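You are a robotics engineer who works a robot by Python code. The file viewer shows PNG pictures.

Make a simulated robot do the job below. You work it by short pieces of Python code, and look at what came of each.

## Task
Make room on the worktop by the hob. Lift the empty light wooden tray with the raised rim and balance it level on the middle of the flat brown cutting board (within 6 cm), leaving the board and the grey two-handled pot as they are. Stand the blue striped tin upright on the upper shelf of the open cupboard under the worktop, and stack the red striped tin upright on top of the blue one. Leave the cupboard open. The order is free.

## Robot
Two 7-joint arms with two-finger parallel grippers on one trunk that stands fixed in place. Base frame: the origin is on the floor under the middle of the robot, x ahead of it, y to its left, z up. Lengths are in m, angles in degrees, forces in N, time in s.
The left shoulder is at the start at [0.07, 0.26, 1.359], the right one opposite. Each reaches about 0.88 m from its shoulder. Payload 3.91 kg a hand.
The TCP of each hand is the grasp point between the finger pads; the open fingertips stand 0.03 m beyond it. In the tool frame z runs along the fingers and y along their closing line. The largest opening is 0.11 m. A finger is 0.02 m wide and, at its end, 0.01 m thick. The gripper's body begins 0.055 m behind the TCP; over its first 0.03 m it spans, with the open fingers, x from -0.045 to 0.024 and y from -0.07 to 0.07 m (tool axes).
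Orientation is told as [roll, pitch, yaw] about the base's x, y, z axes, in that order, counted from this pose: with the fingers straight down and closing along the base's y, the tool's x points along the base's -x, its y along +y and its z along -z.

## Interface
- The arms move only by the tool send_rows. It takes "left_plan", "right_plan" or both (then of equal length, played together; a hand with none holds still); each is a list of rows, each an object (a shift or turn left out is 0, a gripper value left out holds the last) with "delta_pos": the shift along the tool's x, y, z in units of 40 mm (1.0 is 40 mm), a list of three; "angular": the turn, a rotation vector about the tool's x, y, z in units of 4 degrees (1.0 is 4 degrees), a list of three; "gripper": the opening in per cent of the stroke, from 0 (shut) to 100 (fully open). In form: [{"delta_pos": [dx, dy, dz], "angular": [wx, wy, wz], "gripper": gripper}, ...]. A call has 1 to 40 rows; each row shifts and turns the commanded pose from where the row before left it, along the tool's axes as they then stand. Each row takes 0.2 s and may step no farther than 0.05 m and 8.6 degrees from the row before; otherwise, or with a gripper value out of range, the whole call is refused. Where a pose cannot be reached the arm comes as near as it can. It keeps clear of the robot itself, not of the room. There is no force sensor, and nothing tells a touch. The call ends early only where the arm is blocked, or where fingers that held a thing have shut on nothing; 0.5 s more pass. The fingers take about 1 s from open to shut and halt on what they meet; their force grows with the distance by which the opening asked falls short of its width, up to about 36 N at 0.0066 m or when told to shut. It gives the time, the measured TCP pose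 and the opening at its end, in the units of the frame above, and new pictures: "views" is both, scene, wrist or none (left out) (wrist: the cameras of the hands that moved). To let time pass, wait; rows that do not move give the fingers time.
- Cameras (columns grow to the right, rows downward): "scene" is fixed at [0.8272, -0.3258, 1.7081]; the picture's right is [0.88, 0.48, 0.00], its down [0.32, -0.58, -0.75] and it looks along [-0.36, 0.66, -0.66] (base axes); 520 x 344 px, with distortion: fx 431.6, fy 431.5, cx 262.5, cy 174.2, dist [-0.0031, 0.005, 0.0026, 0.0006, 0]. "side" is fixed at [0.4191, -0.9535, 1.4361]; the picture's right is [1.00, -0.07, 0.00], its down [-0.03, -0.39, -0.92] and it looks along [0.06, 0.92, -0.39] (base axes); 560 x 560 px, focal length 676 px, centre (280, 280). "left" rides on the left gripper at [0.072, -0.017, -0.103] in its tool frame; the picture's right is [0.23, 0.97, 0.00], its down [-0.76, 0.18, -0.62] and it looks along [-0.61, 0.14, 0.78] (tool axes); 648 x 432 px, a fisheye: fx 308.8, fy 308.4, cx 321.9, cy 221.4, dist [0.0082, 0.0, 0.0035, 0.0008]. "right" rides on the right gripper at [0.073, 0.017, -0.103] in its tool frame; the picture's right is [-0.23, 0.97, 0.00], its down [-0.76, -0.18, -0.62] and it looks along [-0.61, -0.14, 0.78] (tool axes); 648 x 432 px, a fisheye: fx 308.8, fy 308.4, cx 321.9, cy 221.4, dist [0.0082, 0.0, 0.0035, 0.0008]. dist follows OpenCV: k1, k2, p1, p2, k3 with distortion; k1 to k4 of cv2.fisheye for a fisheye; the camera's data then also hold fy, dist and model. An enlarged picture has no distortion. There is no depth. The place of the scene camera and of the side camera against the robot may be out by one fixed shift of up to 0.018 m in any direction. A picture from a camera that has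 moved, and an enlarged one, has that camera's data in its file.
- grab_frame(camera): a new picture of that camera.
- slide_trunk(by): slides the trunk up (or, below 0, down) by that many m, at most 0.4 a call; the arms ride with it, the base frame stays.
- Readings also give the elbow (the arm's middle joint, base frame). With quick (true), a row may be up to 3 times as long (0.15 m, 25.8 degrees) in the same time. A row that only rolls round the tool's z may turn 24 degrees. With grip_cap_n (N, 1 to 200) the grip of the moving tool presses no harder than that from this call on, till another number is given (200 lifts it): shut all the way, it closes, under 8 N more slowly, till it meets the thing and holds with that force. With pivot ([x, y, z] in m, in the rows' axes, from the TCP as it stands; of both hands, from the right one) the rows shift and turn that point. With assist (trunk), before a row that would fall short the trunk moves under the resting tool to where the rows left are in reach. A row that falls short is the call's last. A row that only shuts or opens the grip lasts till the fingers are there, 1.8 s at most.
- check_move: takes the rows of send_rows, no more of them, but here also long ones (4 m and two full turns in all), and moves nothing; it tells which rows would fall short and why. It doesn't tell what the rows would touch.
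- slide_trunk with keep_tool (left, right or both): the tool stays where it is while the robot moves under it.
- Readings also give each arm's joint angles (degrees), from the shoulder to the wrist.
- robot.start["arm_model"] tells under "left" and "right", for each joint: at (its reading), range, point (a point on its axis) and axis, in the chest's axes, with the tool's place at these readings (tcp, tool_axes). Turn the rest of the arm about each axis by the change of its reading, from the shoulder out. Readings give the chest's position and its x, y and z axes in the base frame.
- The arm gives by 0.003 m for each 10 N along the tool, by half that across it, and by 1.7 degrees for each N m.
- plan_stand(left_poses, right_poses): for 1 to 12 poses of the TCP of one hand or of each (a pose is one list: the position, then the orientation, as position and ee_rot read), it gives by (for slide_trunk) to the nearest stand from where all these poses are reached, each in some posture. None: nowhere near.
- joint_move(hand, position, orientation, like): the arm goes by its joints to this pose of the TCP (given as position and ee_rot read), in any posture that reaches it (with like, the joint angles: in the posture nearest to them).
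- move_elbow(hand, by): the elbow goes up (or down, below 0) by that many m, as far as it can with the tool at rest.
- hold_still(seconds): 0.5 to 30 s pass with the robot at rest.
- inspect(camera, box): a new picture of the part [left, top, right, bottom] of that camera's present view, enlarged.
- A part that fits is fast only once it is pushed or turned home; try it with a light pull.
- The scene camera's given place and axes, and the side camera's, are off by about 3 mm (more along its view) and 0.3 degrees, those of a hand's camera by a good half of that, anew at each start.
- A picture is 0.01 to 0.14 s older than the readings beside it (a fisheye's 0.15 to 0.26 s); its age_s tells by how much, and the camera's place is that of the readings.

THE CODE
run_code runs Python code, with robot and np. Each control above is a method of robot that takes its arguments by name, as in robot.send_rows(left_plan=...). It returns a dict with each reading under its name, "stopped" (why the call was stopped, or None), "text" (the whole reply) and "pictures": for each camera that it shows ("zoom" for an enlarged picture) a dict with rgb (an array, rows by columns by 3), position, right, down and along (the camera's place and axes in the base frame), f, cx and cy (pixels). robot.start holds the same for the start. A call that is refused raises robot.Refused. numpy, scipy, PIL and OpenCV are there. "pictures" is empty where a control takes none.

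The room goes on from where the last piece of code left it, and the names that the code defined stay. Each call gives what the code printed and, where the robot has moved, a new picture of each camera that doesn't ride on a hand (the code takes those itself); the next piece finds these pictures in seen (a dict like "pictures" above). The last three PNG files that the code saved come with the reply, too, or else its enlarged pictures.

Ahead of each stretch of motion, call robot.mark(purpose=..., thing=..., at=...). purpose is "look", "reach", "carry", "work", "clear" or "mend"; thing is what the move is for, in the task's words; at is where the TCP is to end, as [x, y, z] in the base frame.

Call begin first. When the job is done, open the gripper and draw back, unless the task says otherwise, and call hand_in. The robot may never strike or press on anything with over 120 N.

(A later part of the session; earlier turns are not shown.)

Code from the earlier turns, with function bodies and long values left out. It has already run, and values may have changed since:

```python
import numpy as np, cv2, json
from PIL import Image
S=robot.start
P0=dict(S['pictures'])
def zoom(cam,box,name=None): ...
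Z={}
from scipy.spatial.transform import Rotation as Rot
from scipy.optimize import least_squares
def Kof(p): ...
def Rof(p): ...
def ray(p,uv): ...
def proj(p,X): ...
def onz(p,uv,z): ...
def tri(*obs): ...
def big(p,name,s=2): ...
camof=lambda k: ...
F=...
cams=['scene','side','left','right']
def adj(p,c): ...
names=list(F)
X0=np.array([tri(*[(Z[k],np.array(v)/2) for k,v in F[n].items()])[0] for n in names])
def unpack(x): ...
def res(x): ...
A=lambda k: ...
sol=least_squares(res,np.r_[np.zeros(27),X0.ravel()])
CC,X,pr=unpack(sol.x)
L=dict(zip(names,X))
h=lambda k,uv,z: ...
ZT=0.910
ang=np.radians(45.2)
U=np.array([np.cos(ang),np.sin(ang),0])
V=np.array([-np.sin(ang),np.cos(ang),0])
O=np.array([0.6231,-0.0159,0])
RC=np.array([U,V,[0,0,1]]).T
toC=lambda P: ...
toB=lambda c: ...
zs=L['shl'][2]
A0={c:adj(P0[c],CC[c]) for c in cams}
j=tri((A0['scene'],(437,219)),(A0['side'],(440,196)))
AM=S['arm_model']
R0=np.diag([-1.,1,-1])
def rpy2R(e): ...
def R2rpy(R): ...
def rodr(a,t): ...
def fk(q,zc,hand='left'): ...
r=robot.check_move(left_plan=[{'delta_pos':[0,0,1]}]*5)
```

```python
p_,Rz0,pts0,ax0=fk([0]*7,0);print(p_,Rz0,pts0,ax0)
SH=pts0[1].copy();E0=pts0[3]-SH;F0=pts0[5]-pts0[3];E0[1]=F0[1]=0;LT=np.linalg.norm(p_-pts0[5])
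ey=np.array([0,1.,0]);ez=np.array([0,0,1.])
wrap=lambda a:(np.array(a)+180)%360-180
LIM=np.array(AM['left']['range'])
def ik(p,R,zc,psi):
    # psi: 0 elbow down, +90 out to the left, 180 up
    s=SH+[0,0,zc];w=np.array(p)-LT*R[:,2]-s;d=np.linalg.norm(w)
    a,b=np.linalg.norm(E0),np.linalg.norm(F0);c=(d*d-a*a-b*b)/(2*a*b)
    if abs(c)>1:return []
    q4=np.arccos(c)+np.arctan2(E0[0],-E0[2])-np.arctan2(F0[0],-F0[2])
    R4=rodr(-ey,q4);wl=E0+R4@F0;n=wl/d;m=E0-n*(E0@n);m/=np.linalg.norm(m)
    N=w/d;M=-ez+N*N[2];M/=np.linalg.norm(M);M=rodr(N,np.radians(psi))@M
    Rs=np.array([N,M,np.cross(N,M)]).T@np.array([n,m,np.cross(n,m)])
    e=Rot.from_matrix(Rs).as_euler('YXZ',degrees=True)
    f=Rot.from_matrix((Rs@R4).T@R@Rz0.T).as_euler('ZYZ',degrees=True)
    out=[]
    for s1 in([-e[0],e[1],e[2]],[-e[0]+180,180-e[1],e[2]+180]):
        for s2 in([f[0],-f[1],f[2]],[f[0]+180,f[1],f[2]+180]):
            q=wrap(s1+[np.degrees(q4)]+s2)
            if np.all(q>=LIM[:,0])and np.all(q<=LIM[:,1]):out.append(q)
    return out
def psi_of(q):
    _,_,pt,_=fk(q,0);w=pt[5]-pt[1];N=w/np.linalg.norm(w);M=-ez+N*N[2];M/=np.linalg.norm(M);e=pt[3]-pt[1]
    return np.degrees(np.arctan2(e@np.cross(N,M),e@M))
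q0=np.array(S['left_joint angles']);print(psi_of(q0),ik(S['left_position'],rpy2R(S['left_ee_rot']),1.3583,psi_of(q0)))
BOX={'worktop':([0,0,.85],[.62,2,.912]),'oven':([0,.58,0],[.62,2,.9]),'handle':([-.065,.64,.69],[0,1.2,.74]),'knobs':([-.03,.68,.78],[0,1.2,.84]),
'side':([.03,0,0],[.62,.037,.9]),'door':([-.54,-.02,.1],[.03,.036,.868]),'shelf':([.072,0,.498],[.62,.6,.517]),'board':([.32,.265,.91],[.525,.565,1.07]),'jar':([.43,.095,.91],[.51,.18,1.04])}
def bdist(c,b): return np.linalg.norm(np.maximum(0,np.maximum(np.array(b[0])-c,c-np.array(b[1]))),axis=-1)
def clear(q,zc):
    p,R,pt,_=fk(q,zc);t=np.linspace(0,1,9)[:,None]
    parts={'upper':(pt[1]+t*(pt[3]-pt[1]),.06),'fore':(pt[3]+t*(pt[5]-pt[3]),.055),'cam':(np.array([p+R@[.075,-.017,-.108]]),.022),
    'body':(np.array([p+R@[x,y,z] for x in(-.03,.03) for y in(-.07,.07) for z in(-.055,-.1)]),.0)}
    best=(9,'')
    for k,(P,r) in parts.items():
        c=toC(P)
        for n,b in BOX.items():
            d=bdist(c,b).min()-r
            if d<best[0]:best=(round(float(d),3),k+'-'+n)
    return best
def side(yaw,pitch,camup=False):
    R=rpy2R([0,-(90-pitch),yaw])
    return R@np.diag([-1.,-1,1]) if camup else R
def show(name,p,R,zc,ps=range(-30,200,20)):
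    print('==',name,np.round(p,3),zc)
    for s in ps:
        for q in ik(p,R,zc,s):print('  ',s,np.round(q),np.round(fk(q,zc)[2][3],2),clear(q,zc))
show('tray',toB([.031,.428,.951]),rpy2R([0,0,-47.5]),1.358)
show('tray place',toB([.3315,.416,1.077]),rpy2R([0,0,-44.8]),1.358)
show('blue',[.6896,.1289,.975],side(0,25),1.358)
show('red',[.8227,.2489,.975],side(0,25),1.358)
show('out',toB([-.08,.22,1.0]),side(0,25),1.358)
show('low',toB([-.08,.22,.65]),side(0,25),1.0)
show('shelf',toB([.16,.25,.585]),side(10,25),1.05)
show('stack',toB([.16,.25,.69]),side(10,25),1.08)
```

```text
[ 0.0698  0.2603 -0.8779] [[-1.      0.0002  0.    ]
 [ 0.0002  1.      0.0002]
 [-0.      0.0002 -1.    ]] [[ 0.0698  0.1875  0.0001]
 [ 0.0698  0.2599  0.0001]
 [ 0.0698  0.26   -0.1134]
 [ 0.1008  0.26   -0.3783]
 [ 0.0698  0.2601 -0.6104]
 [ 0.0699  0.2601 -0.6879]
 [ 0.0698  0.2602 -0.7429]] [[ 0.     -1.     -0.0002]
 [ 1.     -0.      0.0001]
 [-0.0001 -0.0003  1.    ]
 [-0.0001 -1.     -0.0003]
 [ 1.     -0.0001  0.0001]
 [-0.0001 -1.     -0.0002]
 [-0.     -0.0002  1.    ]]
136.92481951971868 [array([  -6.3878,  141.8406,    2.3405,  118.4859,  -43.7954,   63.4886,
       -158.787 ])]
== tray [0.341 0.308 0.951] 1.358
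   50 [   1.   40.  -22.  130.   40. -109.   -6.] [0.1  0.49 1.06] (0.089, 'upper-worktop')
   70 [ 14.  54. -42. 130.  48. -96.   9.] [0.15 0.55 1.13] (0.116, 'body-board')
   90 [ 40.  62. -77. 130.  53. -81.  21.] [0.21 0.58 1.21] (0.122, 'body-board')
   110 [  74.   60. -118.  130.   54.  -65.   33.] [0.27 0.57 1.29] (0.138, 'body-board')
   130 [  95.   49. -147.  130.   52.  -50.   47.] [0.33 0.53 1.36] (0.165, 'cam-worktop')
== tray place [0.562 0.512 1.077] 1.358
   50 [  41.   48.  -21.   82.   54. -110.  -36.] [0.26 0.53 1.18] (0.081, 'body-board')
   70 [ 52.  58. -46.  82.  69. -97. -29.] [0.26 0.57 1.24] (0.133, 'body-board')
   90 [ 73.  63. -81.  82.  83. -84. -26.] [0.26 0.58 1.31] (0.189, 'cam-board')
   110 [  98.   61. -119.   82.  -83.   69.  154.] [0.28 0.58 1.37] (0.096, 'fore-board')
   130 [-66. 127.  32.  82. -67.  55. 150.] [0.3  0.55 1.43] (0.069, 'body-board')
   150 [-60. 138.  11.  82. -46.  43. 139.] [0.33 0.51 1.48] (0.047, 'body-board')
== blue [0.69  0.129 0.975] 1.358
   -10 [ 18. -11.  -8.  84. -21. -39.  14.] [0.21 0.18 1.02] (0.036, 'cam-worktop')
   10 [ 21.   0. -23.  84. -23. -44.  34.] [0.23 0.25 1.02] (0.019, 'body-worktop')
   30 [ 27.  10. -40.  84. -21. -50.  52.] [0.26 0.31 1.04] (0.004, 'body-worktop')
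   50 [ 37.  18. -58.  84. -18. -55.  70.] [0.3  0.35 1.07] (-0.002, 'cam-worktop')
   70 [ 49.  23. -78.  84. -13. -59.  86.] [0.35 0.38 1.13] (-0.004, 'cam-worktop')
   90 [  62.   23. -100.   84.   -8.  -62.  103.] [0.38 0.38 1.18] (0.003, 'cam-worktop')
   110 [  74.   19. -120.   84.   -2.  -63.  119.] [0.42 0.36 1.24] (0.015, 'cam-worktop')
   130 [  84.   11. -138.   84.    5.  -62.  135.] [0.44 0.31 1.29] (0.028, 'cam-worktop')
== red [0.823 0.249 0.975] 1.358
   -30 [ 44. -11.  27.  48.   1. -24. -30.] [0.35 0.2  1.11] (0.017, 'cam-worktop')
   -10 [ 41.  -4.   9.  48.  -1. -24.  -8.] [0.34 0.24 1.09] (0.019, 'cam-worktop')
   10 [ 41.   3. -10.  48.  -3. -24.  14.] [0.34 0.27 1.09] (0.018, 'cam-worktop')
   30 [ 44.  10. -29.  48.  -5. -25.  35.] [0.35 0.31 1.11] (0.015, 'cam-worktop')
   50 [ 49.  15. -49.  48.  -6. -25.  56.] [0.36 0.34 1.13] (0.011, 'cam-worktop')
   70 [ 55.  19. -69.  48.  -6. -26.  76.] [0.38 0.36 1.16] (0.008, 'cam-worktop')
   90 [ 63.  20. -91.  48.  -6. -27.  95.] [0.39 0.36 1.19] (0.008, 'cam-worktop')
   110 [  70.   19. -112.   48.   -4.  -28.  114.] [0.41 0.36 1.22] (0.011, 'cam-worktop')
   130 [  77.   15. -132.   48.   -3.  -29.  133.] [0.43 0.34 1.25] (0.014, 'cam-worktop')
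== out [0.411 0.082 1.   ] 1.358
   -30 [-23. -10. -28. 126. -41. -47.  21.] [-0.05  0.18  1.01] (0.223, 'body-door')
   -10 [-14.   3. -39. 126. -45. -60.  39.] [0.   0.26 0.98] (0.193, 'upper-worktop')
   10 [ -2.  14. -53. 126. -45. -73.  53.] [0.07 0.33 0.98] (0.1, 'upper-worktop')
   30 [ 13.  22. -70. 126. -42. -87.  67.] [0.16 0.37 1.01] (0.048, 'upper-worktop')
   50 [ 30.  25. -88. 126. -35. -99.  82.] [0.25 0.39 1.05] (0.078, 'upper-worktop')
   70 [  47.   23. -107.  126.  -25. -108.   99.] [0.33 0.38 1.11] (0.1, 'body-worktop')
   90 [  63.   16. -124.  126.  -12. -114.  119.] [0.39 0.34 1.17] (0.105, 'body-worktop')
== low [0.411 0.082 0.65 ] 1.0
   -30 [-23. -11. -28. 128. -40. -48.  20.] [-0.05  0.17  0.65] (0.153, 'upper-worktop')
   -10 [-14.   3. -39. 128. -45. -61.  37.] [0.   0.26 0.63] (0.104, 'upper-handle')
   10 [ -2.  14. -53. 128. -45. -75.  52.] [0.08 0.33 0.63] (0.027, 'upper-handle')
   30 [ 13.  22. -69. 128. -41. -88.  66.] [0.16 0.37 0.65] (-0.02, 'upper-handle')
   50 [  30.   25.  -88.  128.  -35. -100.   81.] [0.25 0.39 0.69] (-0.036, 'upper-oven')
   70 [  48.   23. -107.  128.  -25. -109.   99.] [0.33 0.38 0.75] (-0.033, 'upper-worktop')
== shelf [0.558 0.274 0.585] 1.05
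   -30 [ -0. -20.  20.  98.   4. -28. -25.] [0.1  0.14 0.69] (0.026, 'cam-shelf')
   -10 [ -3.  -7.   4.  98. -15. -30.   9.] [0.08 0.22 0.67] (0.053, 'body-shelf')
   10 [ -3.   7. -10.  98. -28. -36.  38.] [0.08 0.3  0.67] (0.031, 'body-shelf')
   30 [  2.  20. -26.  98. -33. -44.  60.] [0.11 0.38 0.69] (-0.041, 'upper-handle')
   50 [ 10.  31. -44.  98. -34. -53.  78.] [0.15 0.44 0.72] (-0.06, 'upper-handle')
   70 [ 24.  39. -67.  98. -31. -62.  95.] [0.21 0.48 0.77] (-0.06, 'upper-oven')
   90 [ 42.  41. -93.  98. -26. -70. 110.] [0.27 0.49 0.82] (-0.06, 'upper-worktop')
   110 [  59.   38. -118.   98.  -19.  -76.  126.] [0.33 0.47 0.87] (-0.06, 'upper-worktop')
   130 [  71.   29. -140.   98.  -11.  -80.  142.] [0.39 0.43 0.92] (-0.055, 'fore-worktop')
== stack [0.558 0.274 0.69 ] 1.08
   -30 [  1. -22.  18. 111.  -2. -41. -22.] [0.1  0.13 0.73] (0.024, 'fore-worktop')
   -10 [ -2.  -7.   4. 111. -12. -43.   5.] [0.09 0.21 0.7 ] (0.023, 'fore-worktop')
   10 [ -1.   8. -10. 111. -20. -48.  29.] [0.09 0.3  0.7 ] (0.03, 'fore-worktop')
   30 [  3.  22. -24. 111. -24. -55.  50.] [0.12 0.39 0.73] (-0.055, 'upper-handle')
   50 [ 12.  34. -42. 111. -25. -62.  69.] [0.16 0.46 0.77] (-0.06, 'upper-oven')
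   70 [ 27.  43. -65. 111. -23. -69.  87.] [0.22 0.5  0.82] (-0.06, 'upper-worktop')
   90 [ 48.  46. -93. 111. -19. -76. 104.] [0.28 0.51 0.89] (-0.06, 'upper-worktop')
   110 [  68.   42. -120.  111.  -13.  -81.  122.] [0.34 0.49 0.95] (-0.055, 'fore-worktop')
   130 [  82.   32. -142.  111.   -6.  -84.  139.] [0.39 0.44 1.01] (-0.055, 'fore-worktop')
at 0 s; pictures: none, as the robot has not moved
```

```python
def ik(p,R,zc,psi,lim=True):
    s=SH+[0,0,zc];w=np.array(p)-LT*R[:,2]-s;d=np.linalg.norm(w)
    a,b=np.linalg.norm(E0),np.linalg.norm(F0);c=(d*d-a*a-b*b)/(2*a*b)
    if abs(c)>1:return []
    q4=np.arccos(c)+np.arctan2(E0[0],-E0[2])-np.arctan2(F0[0],-F0[2])
    R4=rodr(-ey,q4);wl=E0+R4@F0;n=wl/d;m=E0-n*(E0@n);m/=np.linalg.norm(m)
    N=w/d;M=-ez+N*N[2];M/=np.linalg.norm(M);M=rodr(N,np.radians(psi))@M
    Rs=np.array([N,M,np.cross(N,M)]).T@np.array([n,m,np.cross(n,m)])
    e=Rot.from_matrix(Rs).as_euler('YXZ',degrees=True)
    f=Rot.from_matrix((Rs@R4).T@R@Rz0.T).as_euler('XYZ',degrees=True)
    out=[]
    for s1 in([-e[0],e[1],e[2]],[-e[0]+180,180-e[1],e[2]+180]):
        for s2 in([f[0],-f[1],f[2]],[f[0]+180,-(180-f[1]),f[2]+180]):
            q=wrap(s1+[np.degrees(q4)]+s2)
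            if not lim or(np.all(q>=LIM[:,0])and np.all(q<=LIM[:,1])):out.append(q)
    return out
print(psi_of(q0),ik(S['left_position'],rpy2R(S['left_ee_rot']),1.3583,psi_of(q0)))
show('start',S['left_position'],rpy2R([0,0,0]),1.358,range(60,200,10))
show('tray',toB([.031,.428,.951]),rpy2R([0,0,-47.5]),1.358,range(60,200,10))
show('tray',toB([.031,.428,.951]),rpy2R([0,0,132.5]),1.358,range(60,200,10))
show('tray place',toB([.3315,.416,1.077]),rpy2R([0,0,-44.8]),1.358,range(60,200,10))
show('tray place',toB([.3315,.416,1.077]),rpy2R([0,0,135.2]),1.358,range(60,200,10))
show('blue',[.6896,.1289,.975],side(0,25),1.358)
show('red',[.8227,.2489,.975],side(0,25),1.358)
show('out',toB([-.08,.22,1.0]),side(0,25),1.358)
show('low',toB([-.08,.22,.65]),side(0,25),1.0,range(-30,50,20))
show('shelf',toB([.16,.25,.585]),side(10,25),1.05,range(-30,50,20))
show('stack',toB([.16,.25,.69]),side(10,25),1.08,range(-30,50,20))
```

```text
136.92481951971868 [array([ -6.3878, 141.8406,   2.3405, 118.4859, -54.2172,  40.2342,
       136.1775])]
== start [0.409 0.409 1.343] 1.358
   110 [-14. 122.  25. 118. -82.  31. 132.] [0.15 0.58 1.55] (0.279, 'body-board')
   120 [ -9. 129.  15. 118. -72.  35. 133.] [0.14 0.55 1.59] (0.292, 'body-board')
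   130 [ -7. 136.   7. 118. -62.  38. 134.] [0.13 0.52 1.63] (0.305, 'body-board')
   140 [ -6. 144.   0. 118. -51.  41. 137.] [0.13 0.48 1.66] (0.316, 'body-board')
== tray [0.341 0.308 0.951] 1.358
   90 [ 40.  62. -77. 130. -79. -37. 104.] [0.21 0.58 1.21] (0.044, 'body-worktop')
   100 [ 58.  63. -98. 130. -70. -34. 105.] [0.24 0.58 1.25] (0.052, 'body-worktop')
   110 [  74.   60. -118.  130.  -61.  -32.  106.] [0.27 0.57 1.29] (0.061, 'body-worktop')
   120 [  87.   55. -134.  130.  -52.  -30.  108.] [0.3  0.56 1.32] (0.069, 'body-worktop')
   130 [  95.   49. -147.  130.  -43.  -28.  110.] [0.33 0.53 1.36] (0.076, 'body-worktop')
== tray [0.341 0.308 0.951] 1.358
   90 [ 40.  62. -77. 130. -79. -37. -76.] [0.21 0.58 1.21] (0.044, 'body-worktop')
   100 [ 58.  63. -98. 130. -70. -34. -75.] [0.24 0.58 1.25] (0.052, 'body-worktop')
   110 [  74.   60. -118.  130.  -61.  -32.  -74.] [0.27 0.57 1.29] (0.061, 'body-worktop')
   120 [  87.   55. -134.  130.  -52.  -30.  -72.] [0.3  0.56 1.32] (0.069, 'body-worktop')
   130 [  95.   49. -147.  130.  -43.  -28.  -70.] [0.33 0.53 1.36] (0.076, 'body-worktop')
== tray place [0.562 0.512 1.077] 1.358
   90 [ 73.  63. -81.  82. -83.  -7.  63.] [0.26 0.58 1.31] (0.0, 'body-board')
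   100 [  86.   63. -100.   82.  -76.    0.   65.] [0.27 0.58 1.34] (0.003, 'body-board')
   110 [  98.   61. -119.   82.  -69.    7.   67.] [0.28 0.58 1.37] (0.013, 'body-board')
   120 [ 108.   57. -135.   82.  -61.   13.   70.] [0.29 0.57 1.4 ] (0.023, 'body-board')
   130 [-66. 127.  32.  82. -53.  19.  74.] [0.3  0.55 1.43] (0.033, 'body-board')
   140 [-62. 133.  20.  82. -44.  24.  79.] [0.32 0.53 1.46] (0.042, 'body-board')
   150 [-60. 138.  11.  82. -34.  29.  85.] [0.33 0.51 1.48] (0.05, 'body-board')
   160 [-59. 144.   2.  82. -23.  32.  92.] [0.35 0.48 1.49] (0.057, 'body-board')
== tray place [0.562 0.512 1.077] 1.358
   90 [  73.   63.  -81.   82.  -83.   -7. -117.] [0.26 0.58 1.31] (0.0, 'body-board')
   100 [  86.   63. -100.   82.  -76.    0. -115.] [0.27 0.58 1.34] (0.003, 'body-board')
   110 [  98.   61. -119.   82.  -69.    7. -113.] [0.28 0.58 1.37] (0.013, 'body-board')
   120 [ 108.   57. -135.   82.  -61.   13. -110.] [0.29 0.57 1.4 ] (0.023, 'body-board')
   130 [ -66.  127.   32.   82.  -53.   19. -106.] [0.3  0.55 1.43] (0.033, 'body-board')
   140 [ -62.  133.   20.   82.  -44.   24. -101.] [0.32 0.53 1.46] (0.042, 'body-board')
   150 [-60. 138.  11.  82. -34.  29. -95.] [0.33 0.51 1.48] (0.05, 'body-board')
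   160 [-59. 144.   2.  82. -23.  32. -88.] [0.35 0.48 1.49] (0.057, 'body-board')
== blue [0.69  0.129 0.975] 1.358
   -10 [ 18. -11.  -8.  84.  16. -36. -13.] [0.21 0.18 1.02] (0.015, 'cam-worktop')
   10 [ 21.   0. -23.  84.  21. -40.   4.] [0.23 0.25 1.02] (0.021, 'cam-worktop')
   30 [ 27.  10. -40.  84.  24. -45.  21.] [0.26 0.31 1.04] (0.031, 'cam-worktop')
   50 [ 37.  18. -58.  84.  24. -51.  40.] [0.3  0.35 1.07] (0.039, 'cam-worktop')
   70 [ 49.  23. -78.  84.  21. -56.  61.] [0.35 0.38 1.13] (0.041, 'cam-worktop')
   90 [  62.   23. -100.   84.   14.  -61.   87.] [0.38 0.38 1.18] (0.035, 'cam-worktop')
   110 [  74.   19. -120.   84.    3.  -63.  115.] [0.42 0.36 1.24] (0.022, 'cam-worktop')
   130 [  84.   11. -138.   84.   -9.  -62.  145.] [0.44 0.31 1.29] (0.012, 'cam-worktop')
== red [0.823 0.249 0.975] 1.358
   -30 [ 44. -11.  27.  48.  -0. -24. -29.] [0.35 0.2  1.11] (0.019, 'cam-worktop')
   -10 [ 41.  -4.   9.  48.   1. -24. -10.] [0.34 0.24 1.09] (0.018, 'cam-worktop')
   10 [ 41.   3. -10.  48.   2. -24.  10.] [0.34 0.27 1.09] (0.019, 'cam-worktop')
   30 [ 44.  10. -29.  48.   2. -25.  30.] [0.35 0.31 1.11] (0.02, 'cam-worktop')
   50 [ 49.  15. -49.  48.   3. -25.  49.] [0.36 0.34 1.13] (0.021, 'cam-worktop')
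   70 [ 55.  19. -69.  48.   3. -26.  69.] [0.38 0.36 1.16] (0.022, 'cam-worktop')
   90 [ 63.  20. -91.  48.   3. -27.  89.] [0.39 0.36 1.19] (0.022, 'cam-worktop')
   110 [  70.   19. -112.   48.    2.  -28.  109.] [0.41 0.36 1.22] (0.021, 'cam-worktop')
   130 [  77.   15. -132.   48.    1.  -29.  130.] [0.43 0.34 1.25] (0.02, 'cam-worktop')
== out [0.411 0.082 1.   ] 1.358
   -30 [-23. -10. -28. 126.  35. -33. -30.] [-0.05  0.18  1.01] (0.077, 'body-worktop')
   -10 [-14.   3. -39. 126.  51. -37. -25.] [0.   0.26 0.98] (0.068, 'body-worktop')
   10 [ -2.  14. -53. 126.  67. -43. -21.] [0.07 0.33 0.98] (0.073, 'body-worktop')
== low [0.411 0.082 0.65 ] 1.0
   -30 [-23. -11. -28. 128.  36. -34. -32.] [-0.05  0.17  0.65] (0.153, 'upper-worktop')
   -10 [-14.   3. -39. 128.  52. -38. -27.] [0.   0.26 0.63] (0.104, 'upper-handle')
   10 [ -2.  14. -53. 128.  69. -43. -23.] [0.08 0.33 0.63] (0.027, 'upper-handle')
== shelf [0.558 0.274 0.585] 1.05
   -30 [ -0. -20.  20.  98.  -2. -28. -21.] [0.1  0.14 0.69] (0.033, 'cam-shelf')
   -10 [ -3.  -7.   4.  98.   8. -29.  -8.] [0.08 0.22 0.67] (0.027, 'cam-shelf')
   10 [ -3.   7. -10.  98.  18. -31.   5.] [0.08 0.3  0.67] (0.027, 'cam-shelf')
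   30 [  2.  20. -26.  98.  28. -36.  18.] [0.11 0.38 0.69] (-0.041, 'upper-handle')
== stack [0.558 0.274 0.69 ] 1.08
   -30 [  1. -22.  18. 111.   1. -41. -24.] [0.1  0.13 0.73] (0.025, 'fore-worktop')
   -10 [ -2.  -7.   4. 111.  11. -42. -12.] [0.09 0.21 0.7 ] (0.027, 'fore-worktop')
   10 [ -1.   8. -10. 111.  21. -44.   0.] [0.09 0.3  0.7 ] (0.023, 'fore-worktop')
   30 [  3.  22. -24. 111.  30. -48.  12.] [0.12 0.39 0.73] (-0.055, 'upper-handle')
at 0 s; pictures: none, as the robot has not moved
```

```python
Rt=rpy2R([0,0,-47.5]);pre=toB([.031,.428,1.04])
for ps in(100,110,120):
    for q in ik(pre,Rt,1.358,ps):
        print(ps,np.round(q))
        if ps==110:
            for t in np.linspace(0,1,9):
                qq=q0+(q-q0)*t;p,R,pt,_=fk(qq,1.358);print('   ',np.round(p,3),np.round(R2rpy(R)),np.round(pt[3],2))
p=zoom('left',[215,0,275,45]);Z['l_rim']=p;big(p,'a')
p=zoom('scene',[200,205,260,250]);Z['sc_rim']=p;big(p,'b')
```

```text
100 [  77.   66. -104.  139.  -76.  -23.  114.]
110 [  94.   62. -125.  139.  -67.  -22.  114.]
    [0.408 0.409 1.341] [ 0.  0. -0.] [0.17 0.49 1.64]
    [0.366 0.496 1.308] [-2. -4.  9.] [0.1  0.54 1.61]
    [0.325 0.539 1.244] [-6. -5. 14.] [0.05 0.59 1.55]
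    [0.298 0.536 1.167] [-11.  -4.  14.] [0.04 0.62 1.48]
    [0.29  0.497 1.095] [-15.  -2.   9.] [0.05 0.64 1.41]
    [0.29  0.443 1.042] [-16.  -2.  -2.] [0.09 0.64 1.36]
    [0.293 0.393 1.01 ] [-15.  -3. -15.] [0.15 0.63 1.33]
    [0.295 0.365 0.995] [ -9.  -3. -31.] [0.21 0.61 1.33]
    [0.302 0.37  0.997] [  0.   0. -47.] [0.27 0.58 1.36]
120 [ 106.   57. -141.  139.  -57.  -21.  115.]
None {'position': [0.3362, 0.3922, 1.4452], 'right': [-0.2273, 0.9739, 0.0006], 'down': [0.7609, 0.1773, 0.6241], 'along': [0.6077, 0.1423, -0.7813], 'f': 2417.3, 'cx': 1063.6, 'cy': 2209.0, 'age_s': 0.165, 'rgb': (648, 648, 3)}
None {'position': [0.8272, -0.3258, 1.7081], 'right': [0.8752, 0.4837, 0.0], 'down': [0.3188, -0.5769, -0.752], 'along': [-0.3637, 0.6582, -0.6592], 'f': 3323.8, 'cx': 510.0, 'cy': -236.9, 'age_s': 0.041, 'rgb': (347, 520, 3)}
at 0 s; pictures: a.png, b.png
```

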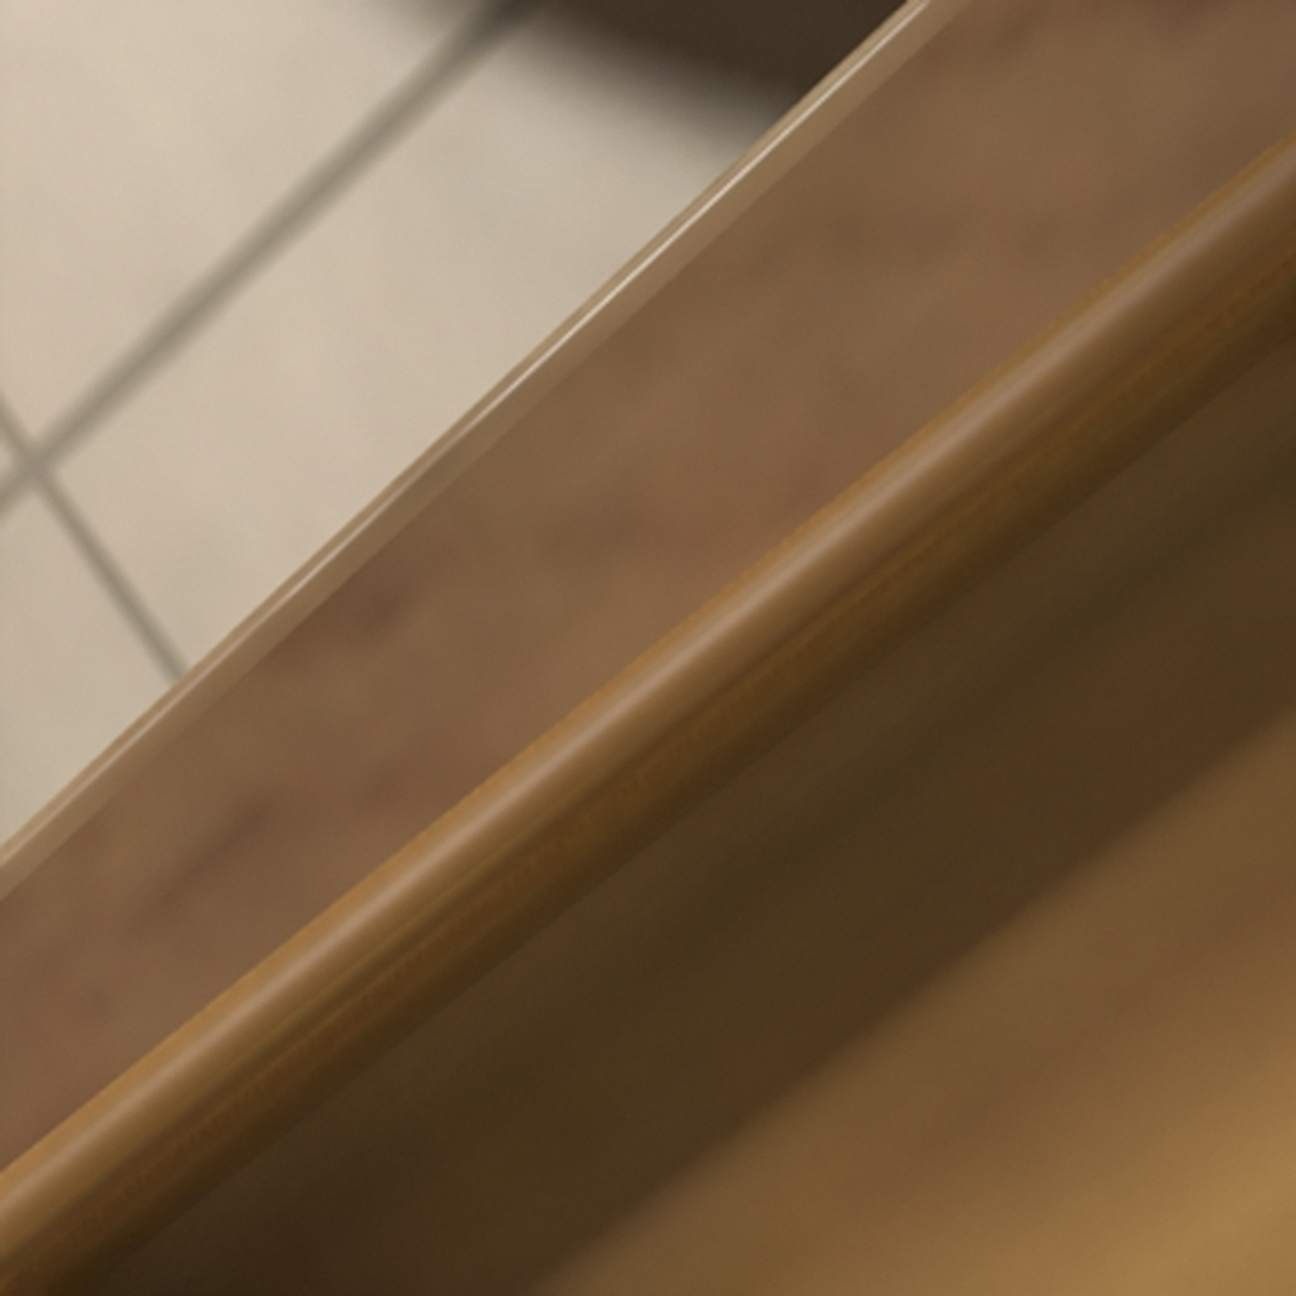

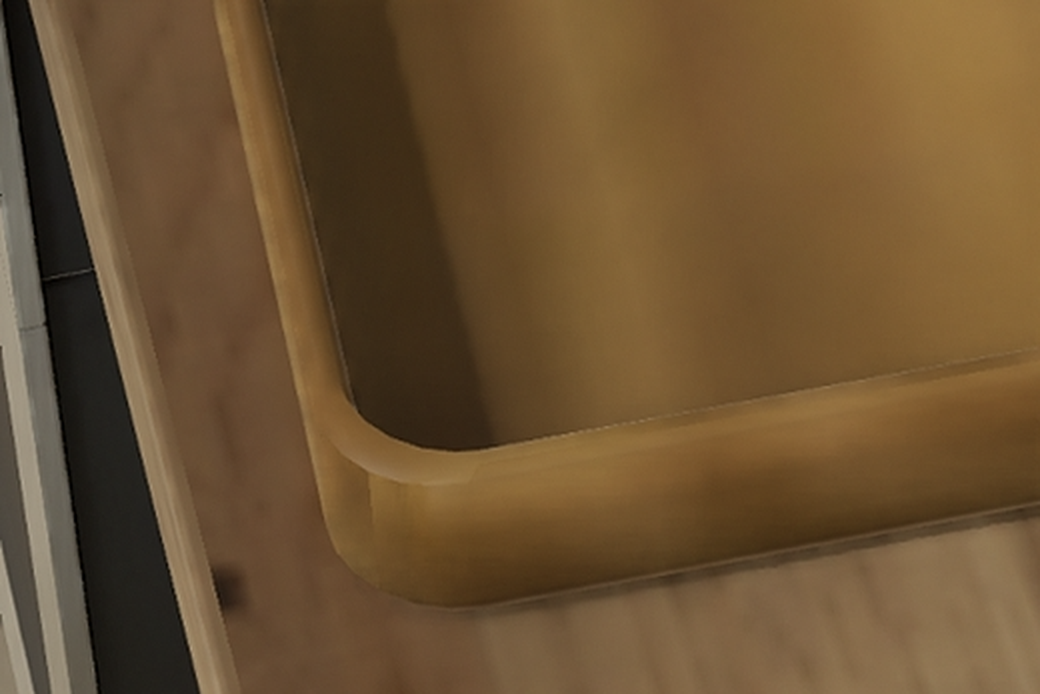

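```python
ik_a=ik
def jac(q,zc):
    p,R,pt,ax=fk(q,zc)
    return p,R,np.vstack([np.cross(ax,p-pt).T,ax.T])
def psi_of(q):
    _,_,pt,_=fk(q,0);w=pt[4]-pt[1];N=w/np.linalg.norm(w);M=-ez+N*N[2];M/=np.linalg.norm(M);e=pt[3]-pt[1]
    return np.degrees(np.arctan2(e@np.cross(N,M),e@M))
def refine(q,p,R,zc,psi=None,n=25):
    q=np.array(q,float)
    for i in range(n):
        pp,RR,J=jac(q,zc);e=np.r_[p-pp,Rot.from_matrix(R@RR.T).as_rotvec()]
        if psi is not None:
            s=psi_of(q);g=np.array([wrap(psi_of(q+0.1*np.eye(7)[k])-s)/0.1 if k<4 else 0 for k in range(7)])
            J=np.vstack([J,g]);e=np.r_[e,np.radians(wrap(psi-s))]
        if np.abs(e).max()<2e-4:return q
        d=np.degrees(J.T@np.linalg.solve(J@J.T+1e-7*np.eye(len(e)),e));q+=d*min(1,25/np.abs(d).max())
    return None
def ik(p,R,zc,psi,lim=True):
    out=[]
    for q in ik_a(p,R,zc,psi,False):
        if abs(q[5])>90:continue
        q=refine(q,np.array(p),R,zc,psi)
        if q is None:continue
        q=wrap(q)
        if(not lim or(np.all(q>=LIM[:,0])and np.all(q<=LIM[:,1])))and not any(np.abs(q-o).max()<1 for o in out):out.append(q)
    return out
def clear(q,zc,skip=()):
    p,R,pt,_=fk(q,zc);t=np.linspace(0,1,13)[:,None]
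    parts={'upper':(pt[1]+t*(pt[3]-pt[1]),.06),'fore':(pt[3]+t*(pt[4]-pt[3]),.055),'wrist':(pt[4]+t*(pt[5]-pt[4]),.055),'cam':(np.array([p+R@[.075,-.017,-.108]]),.022),
    'body':(np.array([p+R@[x,y,z] for x in(-.03,.03) for y in(-.07,.07) for z in(-.055,-.1)]),.0)}
    best=(9,'')
    for k,(P,r) in parts.items():
        if k in skip:continue
        c=toC(P)
        for n,b in BOX.items():
            d=bdist(c,b).min()-r
            if d<best[0]:best=(round(float(d),3),k+'-'+n)
    return best
def show(name,p,R,zc,ps=range(-30,100,20)):
    print('==',name,np.round(p,3),zc)
    for s in ps:
        for q in ik(p,R,zc,s):print('  ',s,np.round(q),np.round(fk(q,zc)[2][3],2),clear(q,zc,('cam','body')))
print(psi_of(q0),ik(S['left_position'],rpy2R(S['left_ee_rot']),1.3583,psi_of(q0)))
show('pre',pre,Rt,1.358,range(90,170,10))
show('tray',toB([.031,.428,.951]),Rt,1.358,range(90,170,10))
show('tray',toB([.031,.428,.951]),Rt,1.42,range(90,170,10))
show('tray',toB([.031,.428,.951]),Rt,1.15,range(90,170,10))
show('tray place',toB([.3315,.416,1.077]),rpy2R([0,0,-44.8]),1.358,range(90,170,10))
show('tray place',toB([.3315,.416,1.077]),rpy2R([0,0,-44.8]),1.42,range(90,170,10))
show('tray place',toB([.3315,.416,1.077]),rpy2R([0,0,-44.8]),1.15,range(90,170,10))
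```

```text
126.1914161540633 [array([-13.4842, 141.0604,  21.6216, 116.5286, -63.3776,  42.9207,
       143.5388])]
== pre [0.341 0.308 1.04 ] 1.358
   100 [  89.   51. -103.  141.  -82.  -12.  131.] [0.33 0.54 1.35] (0.248, 'upper-board')
   110 [  99.   49. -118.  141.  -72.  -13.  131.] [0.34 0.53 1.38] (0.263, 'wrist-worktop')
   120 [ 107.   45. -132.  140.  -61.  -14.  130.] [0.35 0.51 1.42] (0.263, 'wrist-worktop')
   130 [ 113.   40. -143.  140.  -51.  -15.  129.] [0.36 0.49 1.45] (0.263, 'wrist-worktop')
   140 [-62. 145.  27. 140. -41. -16. 128.] [0.37 0.46 1.48] (0.263, 'wrist-worktop')
== tray [0.341 0.308 0.951] 1.358
   100 [ 70.  51. -99. 130. -79. -25. 120.] [0.31 0.54 1.26] (0.174, 'wrist-worktop')
   110 [  80.   49. -114.  130.  -69.  -25.  120.] [0.33 0.53 1.3 ] (0.174, 'wrist-worktop')
   120 [  89.   46. -128.  130.  -59.  -24.  120.] [0.35 0.51 1.33] (0.174, 'wrist-worktop')
   130 [  95.   41. -140.  130.  -49.  -24.  121.] [0.37 0.49 1.36] (0.174, 'wrist-worktop')
== tray [0.341 0.308 0.951] 1.42
   90 [ 48.  50. -80. 119. -83. -33. 107.] [0.27 0.53 1.25] (0.174, 'wrist-worktop')
   100 [ 59.  50. -95. 120. -73. -32. 109.] [0.3  0.53 1.28] (0.174, 'wrist-worktop')
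   110 [  69.   49. -110.  121.  -64.  -30.  110.] [0.32 0.52 1.31] (0.174, 'wrist-worktop')
   120 [  77.   45. -124.  121.  -55.  -29.  112.] [0.34 0.51 1.34] (0.174, 'wrist-worktop')
   130 [  84.   41. -137.  121.  -46.  -28.  113.] [0.37 0.49 1.37] (0.174, 'wrist-worktop')
== tray [0.341 0.308 0.951] 1.15
== tray place [0.562 0.512 1.077] 1.358
   100 [  95.   51. -103.   68.  -82.    6.   62.] [0.33 0.54 1.37] (0.142, 'wrist-board')
   110 [ 101.   50. -118.   71.  -75.   13.   66.] [0.33 0.53 1.4 ] (0.142, 'wrist-board')
   120 [ 107.   48. -131.   74.  -66.   19.   70.] [0.33 0.53 1.42] (0.142, 'wrist-board')
   130 [ 112.   45. -144.   76.  -57.   24.   76.] [0.34 0.52 1.44] (0.142, 'wrist-board')
   140 [-64. 138.  25.  78. -47.  28.  82.] [0.34 0.5  1.46] (0.142, 'wrist-board')
   150 [-61. 143.  14.  80. -36.  31.  88.] [0.35 0.48 1.48] (0.142, 'wrist-board')
== tray place [0.562 0.512 1.077] 1.42
   90 [ 79.  50. -84.  61. -84.  -5.  56.] [0.33 0.53 1.37] (0.142, 'wrist-board')
   100 [ 85.  50. -98.  64. -78.   3.  59.] [0.33 0.53 1.39] (0.142, 'wrist-board')
   110 [  91.   50. -113.   67.  -70.    9.   64.] [0.34 0.53 1.42] (0.142, 'wrist-board')
   120 [  97.   48. -126.   70.  -62.   15.   69.] [0.34 0.52 1.44] (0.142, 'wrist-board')
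   130 [ 103.   45. -139.   72.  -54.   20.   75.] [0.35 0.52 1.46] (0.142, 'wrist-board')
== tray place [0.562 0.512 1.077] 1.15
   130 [-46. 143.  30.  68. -76.  42.  63.] [0.31 0.48 1.35] (0.142, 'wrist-board')
   140 [-43. 146.  19.  72. -64.  47.  70.] [0.31 0.46 1.37] (0.142, 'wrist-board')
at 0 s; pictures: none, as the robot has not moved
```

```python
pre=toB([.031,.428,1.03])
qpre=ik(pre,Rt,1.358,112)[0];print(np.round(qpre))
for t in np.linspace(0,1,9):
    qq=q0+(qpre-q0)*t;p,R,pt,_=fk(qq,1.358);print('   ',np.round(p,3),np.round(R2rpy(R)),np.round(pt[3],2))
show('blue',[.6896,.1289,.98],side(0,22),1.358)
show('red',[.8227,.2489,.98],side(0,22),1.358)
for y in(-15,0):
    show('out',toB([-.07,.22,1.0]),side(y,22),1.358,range(-30,50,20))
show('low',toB([-.07,.22,.65]),side(0,22),1.08,range(-30,50,20))
for zc in(1.08,1.15):
  for y in(0,20):
    show('shelf',toB([.15,.25,.587]),side(y,22),zc,range(-30,50,20))
    show('stack',toB([.15,.25,.705]),side(y,22),zc,range(-30,50,20))
```

```text
[  98.   48. -121.  140.  -70.  -15.  130.]
    [0.408 0.409 1.341] [ 0.  0. -0.] [0.17 0.49 1.64]
    [0.365 0.491 1.306] [-5. -4. 11.] [0.1  0.55 1.6 ]
    [0.329 0.522 1.238] [-11.  -4.  17.] [0.06 0.6  1.53]
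    [0.313 0.503 1.16 ] [-17.  -2.  17.] [0.05 0.63 1.45]
    [0.315 0.448 1.095] [-22.   0.  10.] [0.08 0.64 1.38]
    [0.321 0.379 1.053] [-24.  -0.  -1.] [0.14 0.63 1.33]
    [0.325 0.323 1.031] [-21.  -2. -16.] [0.21 0.61 1.31]
    [0.329 0.296 1.023] [-13.  -3. -32.] [0.28 0.57 1.33]
    [0.341 0.308 1.03 ] [  0.  -0. -48.] [0.34 0.53 1.38]
== blue [0.69  0.129 0.98 ] 1.358
   -30 [ 17. -23.   5.  84.  12. -30. -27.] [0.2  0.12 1.03] (0.081, 'wrist-worktop')
   -10 [ 18. -12. -11.  83.  19. -32. -13.] [0.21 0.18 1.02] (0.076, 'wrist-worktop')
   10 [ 21.  -2. -27.  83.  26. -36.   2.] [0.23 0.23 1.01] (0.068, 'fore-worktop')
   30 [ 26.   7. -43.  82.  31. -41.  17.] [0.26 0.29 1.03] (0.062, 'fore-worktop')
   50 [ 34.  15. -59.  82.  33. -46.  32.] [0.29 0.33 1.06] (0.06, 'fore-worktop')
   70 [ 43.  20. -77.  82.  34. -52.  50.] [0.33 0.36 1.1 ] (0.065, 'fore-worktop')
   90 [ 55.  22. -96.  82.  30. -58.  70.] [0.36 0.37 1.15] (0.079, 'fore-worktop')
== red [0.823 0.249 0.98 ] 1.358
   -30 [ 43. -11.  27.  48.  -2. -21. -28.] [0.34 0.2  1.1 ] (0.084, 'wrist-worktop')
   -10 [ 40.  -4.   8.  48.   0. -21.  -9.] [0.34 0.24 1.09] (0.084, 'wrist-worktop')
   10 [ 41.   3. -10.  48.   2. -21.   9.] [0.34 0.27 1.09] (0.084, 'wrist-worktop')
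   30 [ 43.   9. -29.  48.   5. -22.  28.] [0.34 0.31 1.1 ] (0.084, 'wrist-worktop')
   50 [ 47.  15. -48.  48.   7. -23.  47.] [0.36 0.33 1.12] (0.084, 'wrist-worktop')
   70 [ 53.  19. -68.  48.   8. -25.  66.] [0.37 0.35 1.15] (0.084, 'wrist-worktop')
   90 [ 61.  21. -89.  48.   8. -27.  85.] [0.39 0.36 1.18] (0.083, 'wrist-board')
== out [0.418 0.089 1.   ] 1.358
   -30 [-22.  -5. -26. 129.  16. -40. -20.] [-0.04  0.21  1.  ] (0.169, 'wrist-worktop')
   -10 [-14.   6. -40. 128.  34. -40. -18.] [-0.    0.28  0.99] (0.169, 'wrist-worktop')
   10 [ -4.  15. -57. 128.  53. -41. -16.] [0.06 0.33 0.99] (0.107, 'upper-worktop')
   30 [  8.  21. -75. 128.  71. -42. -15.] [0.13 0.37 1.  ] (0.056, 'upper-worktop')
== out [0.418 0.089 1.   ] 1.358
   -30 [-18.  -8. -41. 125.  49. -29. -33.] [-0.02  0.19  1.  ] (0.196, 'wrist-worktop')
   -10 [ -8.   1. -55. 124.  68. -31. -31.] [0.03 0.24 0.98] (0.181, 'upper-worktop')
== low [0.418 0.089 0.65 ] 1.08
   -30 [-19.  -4. -38. 112.  41. -21. -19.] [-0.03  0.21  0.72] (0.157, 'upper-handle')
   -10 [-10.   5. -53. 111.  58. -24. -13.] [0.02 0.27 0.7 ] (0.095, 'upper-handle')
   10 [  1.  11. -70. 110.  75. -29.  -9.] [0.09 0.3  0.7 ] (0.032, 'upper-handle')
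== shelf [0.551 0.267 0.587] 1.08
   -30 [ -1. -16.  25.  92. -20. -22. -16.] [0.09 0.17 0.71] (0.094, 'wrist-shelf')
   -10 [ -5.  -6.   9.  93.  -8. -20.  -5.] [0.07 0.23 0.7 ] (0.086, 'fore-oven')
   10 [ -5.   5.  -6.  93.   4. -20.   5.] [0.07 0.29 0.7 ] (0.047, 'fore-handle')
   30 [ -2.  16. -22.  93.  17. -21.  16.] [0.08 0.35 0.71] (-0.007, 'fore-handle')
== stack [0.551 0.267 0.705] 1.08
   -30 [ -0. -18.  23. 114. -21. -43. -11.] [0.1  0.15 0.72] (0.019, 'wrist-worktop')
   -10 [ -4.  -6.   9. 114.  -8. -42.  -3.] [0.08 0.22 0.7 ] (0.019, 'wrist-worktop')
   10 [ -4.   6.  -5. 114.   4. -42.   5.] [0.07 0.3  0.7 ] (0.019, 'wrist-worktop')
   30 [ -1.  18. -19. 114.  16. -43.  13.] [0.09 0.37 0.72] (-0.024, 'fore-handle')
== shelf [0.551 0.267 0.587] 1.08
   -30 [ -2. -16.   6.  90.  18. -14. -15.] [0.09 0.16 0.71] (0.108, 'wrist-shelf')
   -10 [ -2.  -5. -10.  89.  31. -18.  -4.] [0.09 0.22 0.7 ] (0.107, 'upper-handle')
   10 [  1.   5. -26.  88.  43. -23.   7.] [0.1  0.28 0.7 ] (0.05, 'upper-handle')
   30 [  6.  14. -43.  86.  54. -30.  17.] [0.13 0.33 0.71] (-0.001, 'upper-handle')
== stack [0.551 0.267 0.705] 1.08
   -30 [ -1. -19.   2. 111.  27. -33. -28.] [0.09 0.14 0.72] (0.019, 'wrist-worktop')
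   -10 [ -0.  -7. -13. 110.  42. -35. -21.] [0.1  0.21 0.7 ] (0.019, 'wrist-worktop')
   10 [  4.   5. -28. 109.  56. -39. -14.] [0.12 0.28 0.7 ] (0.019, 'wrist-worktop')
   30 [ 10.  15. -44. 108.  69. -44.  -7.] [0.16 0.34 0.72] (-0.001, 'upper-handle')
== shelf [0.551 0.267 0.587] 1.15
   -30 [  1. -14.  28.  76. -20.  -9. -20.] [0.1  0.18 0.78] (0.094, 'wrist-shelf')
   -10 [-2. -5. 10. 77. -8. -7. -7.] [0.09 0.23 0.77] (0.084, 'fore-oven')
   10 [-2.  5. -7. 77.  5. -7.  6.] [0.09 0.29 0.77] (0.051, 'fore-handle')
   30 [  0.  14. -24.  76.  18.  -9.  19.] [0.1  0.34 0.78] (0.009, 'upper-handle')
== stack [0.551 0.267 0.705] 1.15
   -30 [ -2. -17.  24. 102. -20. -31. -14.] [0.09 0.16 0.78] (0.019, 'wrist-worktop')
   -10 [ -5.  -6.   9. 102.  -8. -29.  -5.] [0.07 0.23 0.77] (0.019, 'wrist-worktop')
   10 [ -5.   6.  -6. 102.   4. -29.   5.] [0.07 0.29 0.77] (0.019, 'wrist-worktop')
   30 [ -3.  17. -21. 102.  16. -30.  14.] [0.08 0.36 0.78] (0.005, 'fore-handle')
== shelf [0.551 0.267 0.587] 1.15
   -30 [  1. -14.   9.  74.  15.  -2. -10.] [0.1  0.17 0.78] (0.108, 'wrist-shelf')
   -10 [ 1. -5. -9. 72. 29. -6.  4.] [0.11 0.22 0.77] (0.108, 'wrist-shelf')
   10 [  3.   4. -26.  70.  40. -12.  17.] [0.12 0.27 0.77] (0.064, 'upper-handle')
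   30 [  8.  11. -44.  68.  50. -20.  28.] [0.14 0.31 0.78] (0.032, 'upper-handle')
== stack [0.551 0.267 0.705] 1.15
   -30 [ -3. -17.   5. 100.  21. -22. -19.] [0.08 0.15 0.79] (0.019, 'wrist-worktop')
   -10 [ -2.  -5. -11.  99.  34. -25. -10.] [0.09 0.22 0.77] (0.019, 'wrist-worktop')
   10 [  1.   6. -26.  97.  47. -30.  -0.] [0.1  0.28 0.77] (0.019, 'wrist-worktop')
   30 [  7.  15. -43.  96.  59. -36.   8.] [0.14 0.34 0.78] (0.009, 'upper-handle')
at 0 s; pictures: none, as the robot has not moved
```

```python
LOG=[]
def rep(r):
    global st
    st=r;q=np.array(r['left_joint angles']);zc=r['chest position'][2];LOG.append(r)
    print('t',r['time'],'stopped',r['stopped'],'pos',r['left_position'],'C',toC(r['left_position']),'rot',r['left_ee_rot'],'w',r['left_gripper_width'])
    print('  q',q,'psi %.0f'%psi_of(q),'elbow',r['left_elbow'],'zc',zc,clear(q,zc,('cam','body')))
    return r
robot.mark(purpose='reach',thing='light wooden tray',at=toB([.031,.428,.951]).tolist())
r=rep(robot.joint_move(hand='left',position=pre.tolist(),orientation=[0,0,-47.5],like=qpre.tolist()));print(r['text'])
pl=robot.grab_frame(camera='left')['pictures']['left'];big(pl,'a')
```

```text
t 4.4 stopped None pos [0.3403, 0.307, 1.0303] C [0.0298 0.4282 1.0303] rot [0.2, -0.1, -47.5] w 0.1101
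  q [  95.4   49.1 -116.8  139.7  -72.3  -14.9  130. ] psi 109 elbow [0.3371, 0.5305, 1.3696] zc 1.3595 (0.252, 'wrist-worktop')
time: 4.4
left_position: [0.3403, 0.307, 1.0303]
left_ee_rot: [0.2, -0.1, -47.5]
left_gripper_width: 0.1101
left_joint angles: [95.4, 49.1, -116.8, 139.7, -72.3, -14.9, 130.0]
left_elbow: [0.3371, 0.5305, 1.3696]
right_position: [0.3864, 0.0225, 1.3425]
right_ee_rot: [-0.1, 0.0, 0.1]
right_gripper_width: 0.1101
right_joint angles: [151.6, -4.2, -119.1, 107.1, -35.8, 48.9, -150.2]
right_elbow: [0.2595, -0.2052, 1.6845]
trunk travel left (down, up): [-0.869, 0.071]
chest position: [-0.0006, -0.0002, 1.3595]
chest axes: [[1.0, 0.0, -0.0001], [0.0, 1.0, -0.0002], [0.0001, 0.0002, 1.0]]
at 4 s; pictures: scene, side, a.png
```

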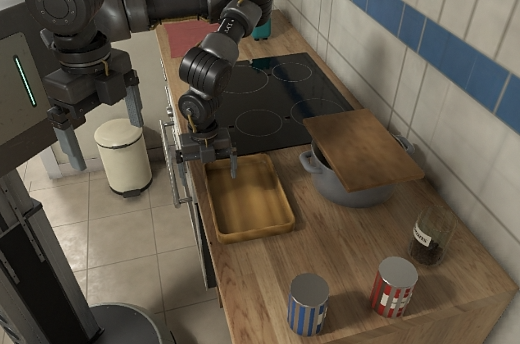

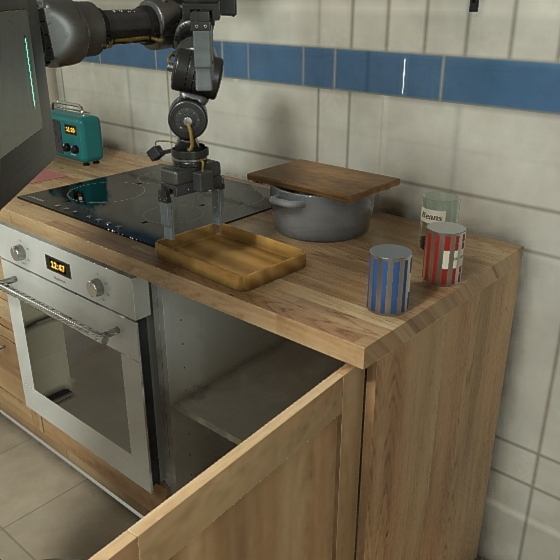

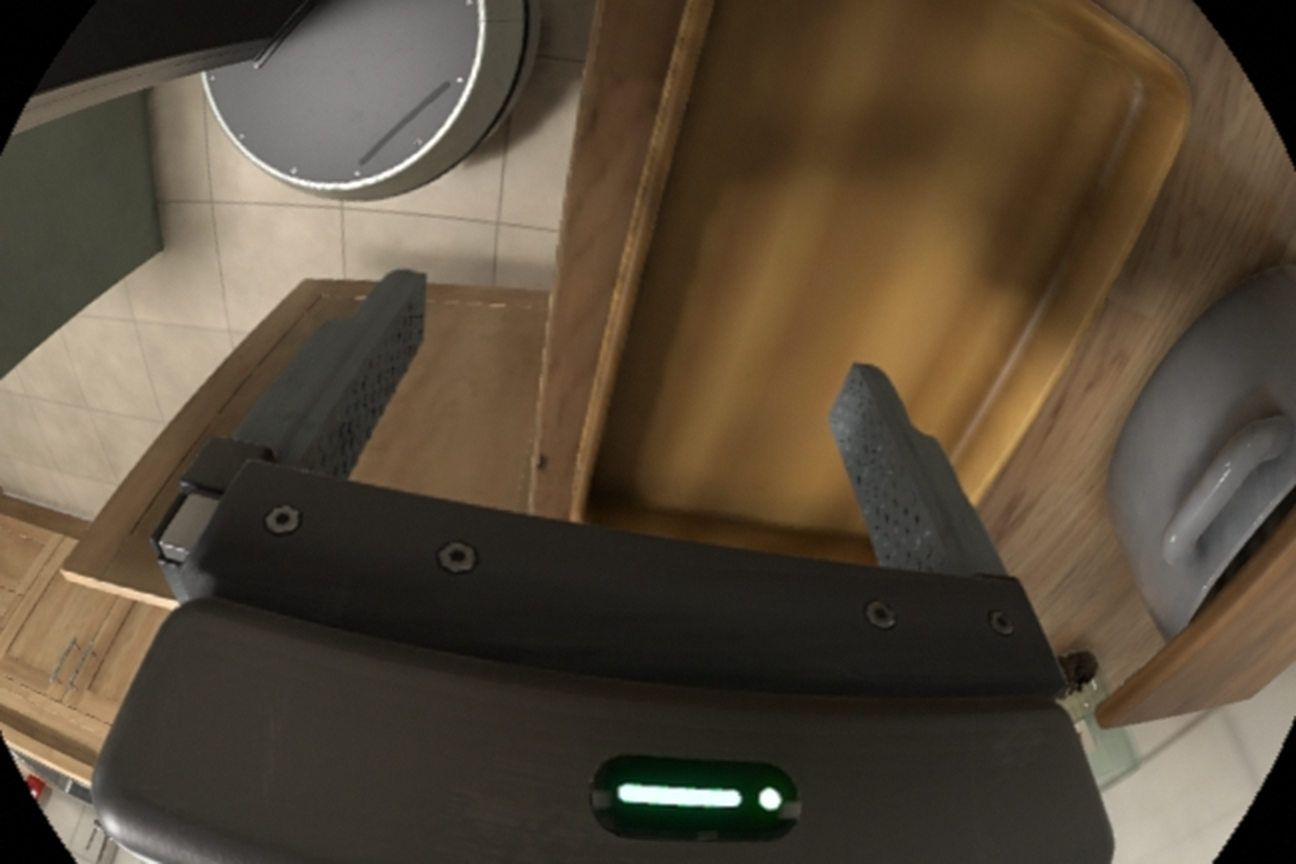

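```python
def overlay(p,polys,name,s=2):
    im=np.array(Image.fromarray(p['rgb']).resize((p['rgb'].shape[1]*s,p['rgb'].shape[0]*s),Image.LANCZOS))
    cols=[(0,255,0),(255,0,255),(0,255,255),(255,255,0),(255,80,80)]
    for i,P in enumerate(polys):
        P=np.array(P);P=P[(P-p['position'])@np.array(p['along'])>0.005]
        if len(P)==0:continue
        for u,v in proj(p,P)*s:
            if abs(u)<5e3 and abs(v)<5e3:cv2.circle(im,(int(round(u)),int(round(v))),1,cols[i%5],-1)
    Image.fromarray(im).save(name+'.png')
def rect(c,a,b,rot,z,n=30):
    t=np.linspace(-1,1,n);P=np.r_[np.c_[t*a,0*t+b],np.c_[t*a,0*t-b],np.c_[0*t+a,t*b],np.c_[0*t-a,t*b]]
    r=np.radians(rot);P=P@np.array([[np.cos(r),np.sin(r)],[-np.sin(r),np.cos(r)]])+c
    return toB(np.c_[P,np.full(len(P),z)])
def circ(c,r,z,n=48):
    t=np.linspace(0,2*np.pi,n,endpoint=False);return np.c_[c[0]+r*np.cos(t),c[1]+r*np.sin(t),np.full(n,z)]
def zq(cam,box):
    p=robot.inspect(camera=cam,box=list(box))['pictures']['zoom']
    return adj(p,CC[cam]) if cam in('scene','side') else p
def tips(r=None):
    r=r or st;p=np.array(r['left_position']);R=rpy2R(r['left_ee_rot']);w=r['left_gripper_width']/2
    return np.array([p+R@[x,s*(w+y),.03] for s in(-1,1) for x in np.linspace(-.01,.01,5) for y in(0,.01)])
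tc=[.1225,.4235]
polys=[rect(tc,.095,.141,-2.7,.942),rect(tc,.089,.135,-2.7,.917),tips()]
overlay(pl,polys,'a')
overlay(zq('side',[130,120,310,300]),polys,'b')
for uv in[(686,0),(712,0),(612,300),(636,300),(570,515),(586,515)]:print(toC(onz(pl,np.array(uv)/2,.940)))
```

```text
[0.0292 0.5115 0.94  ]
[0.0364 0.5132 0.94  ]
[0.0246 0.4101 0.94  ]
[0.0327 0.4116 0.94  ]
[0.0218 0.3047 0.94  ]
[0.0288 0.3061 0.94  ]
at 4 s; pictures: a.png, b.png
```

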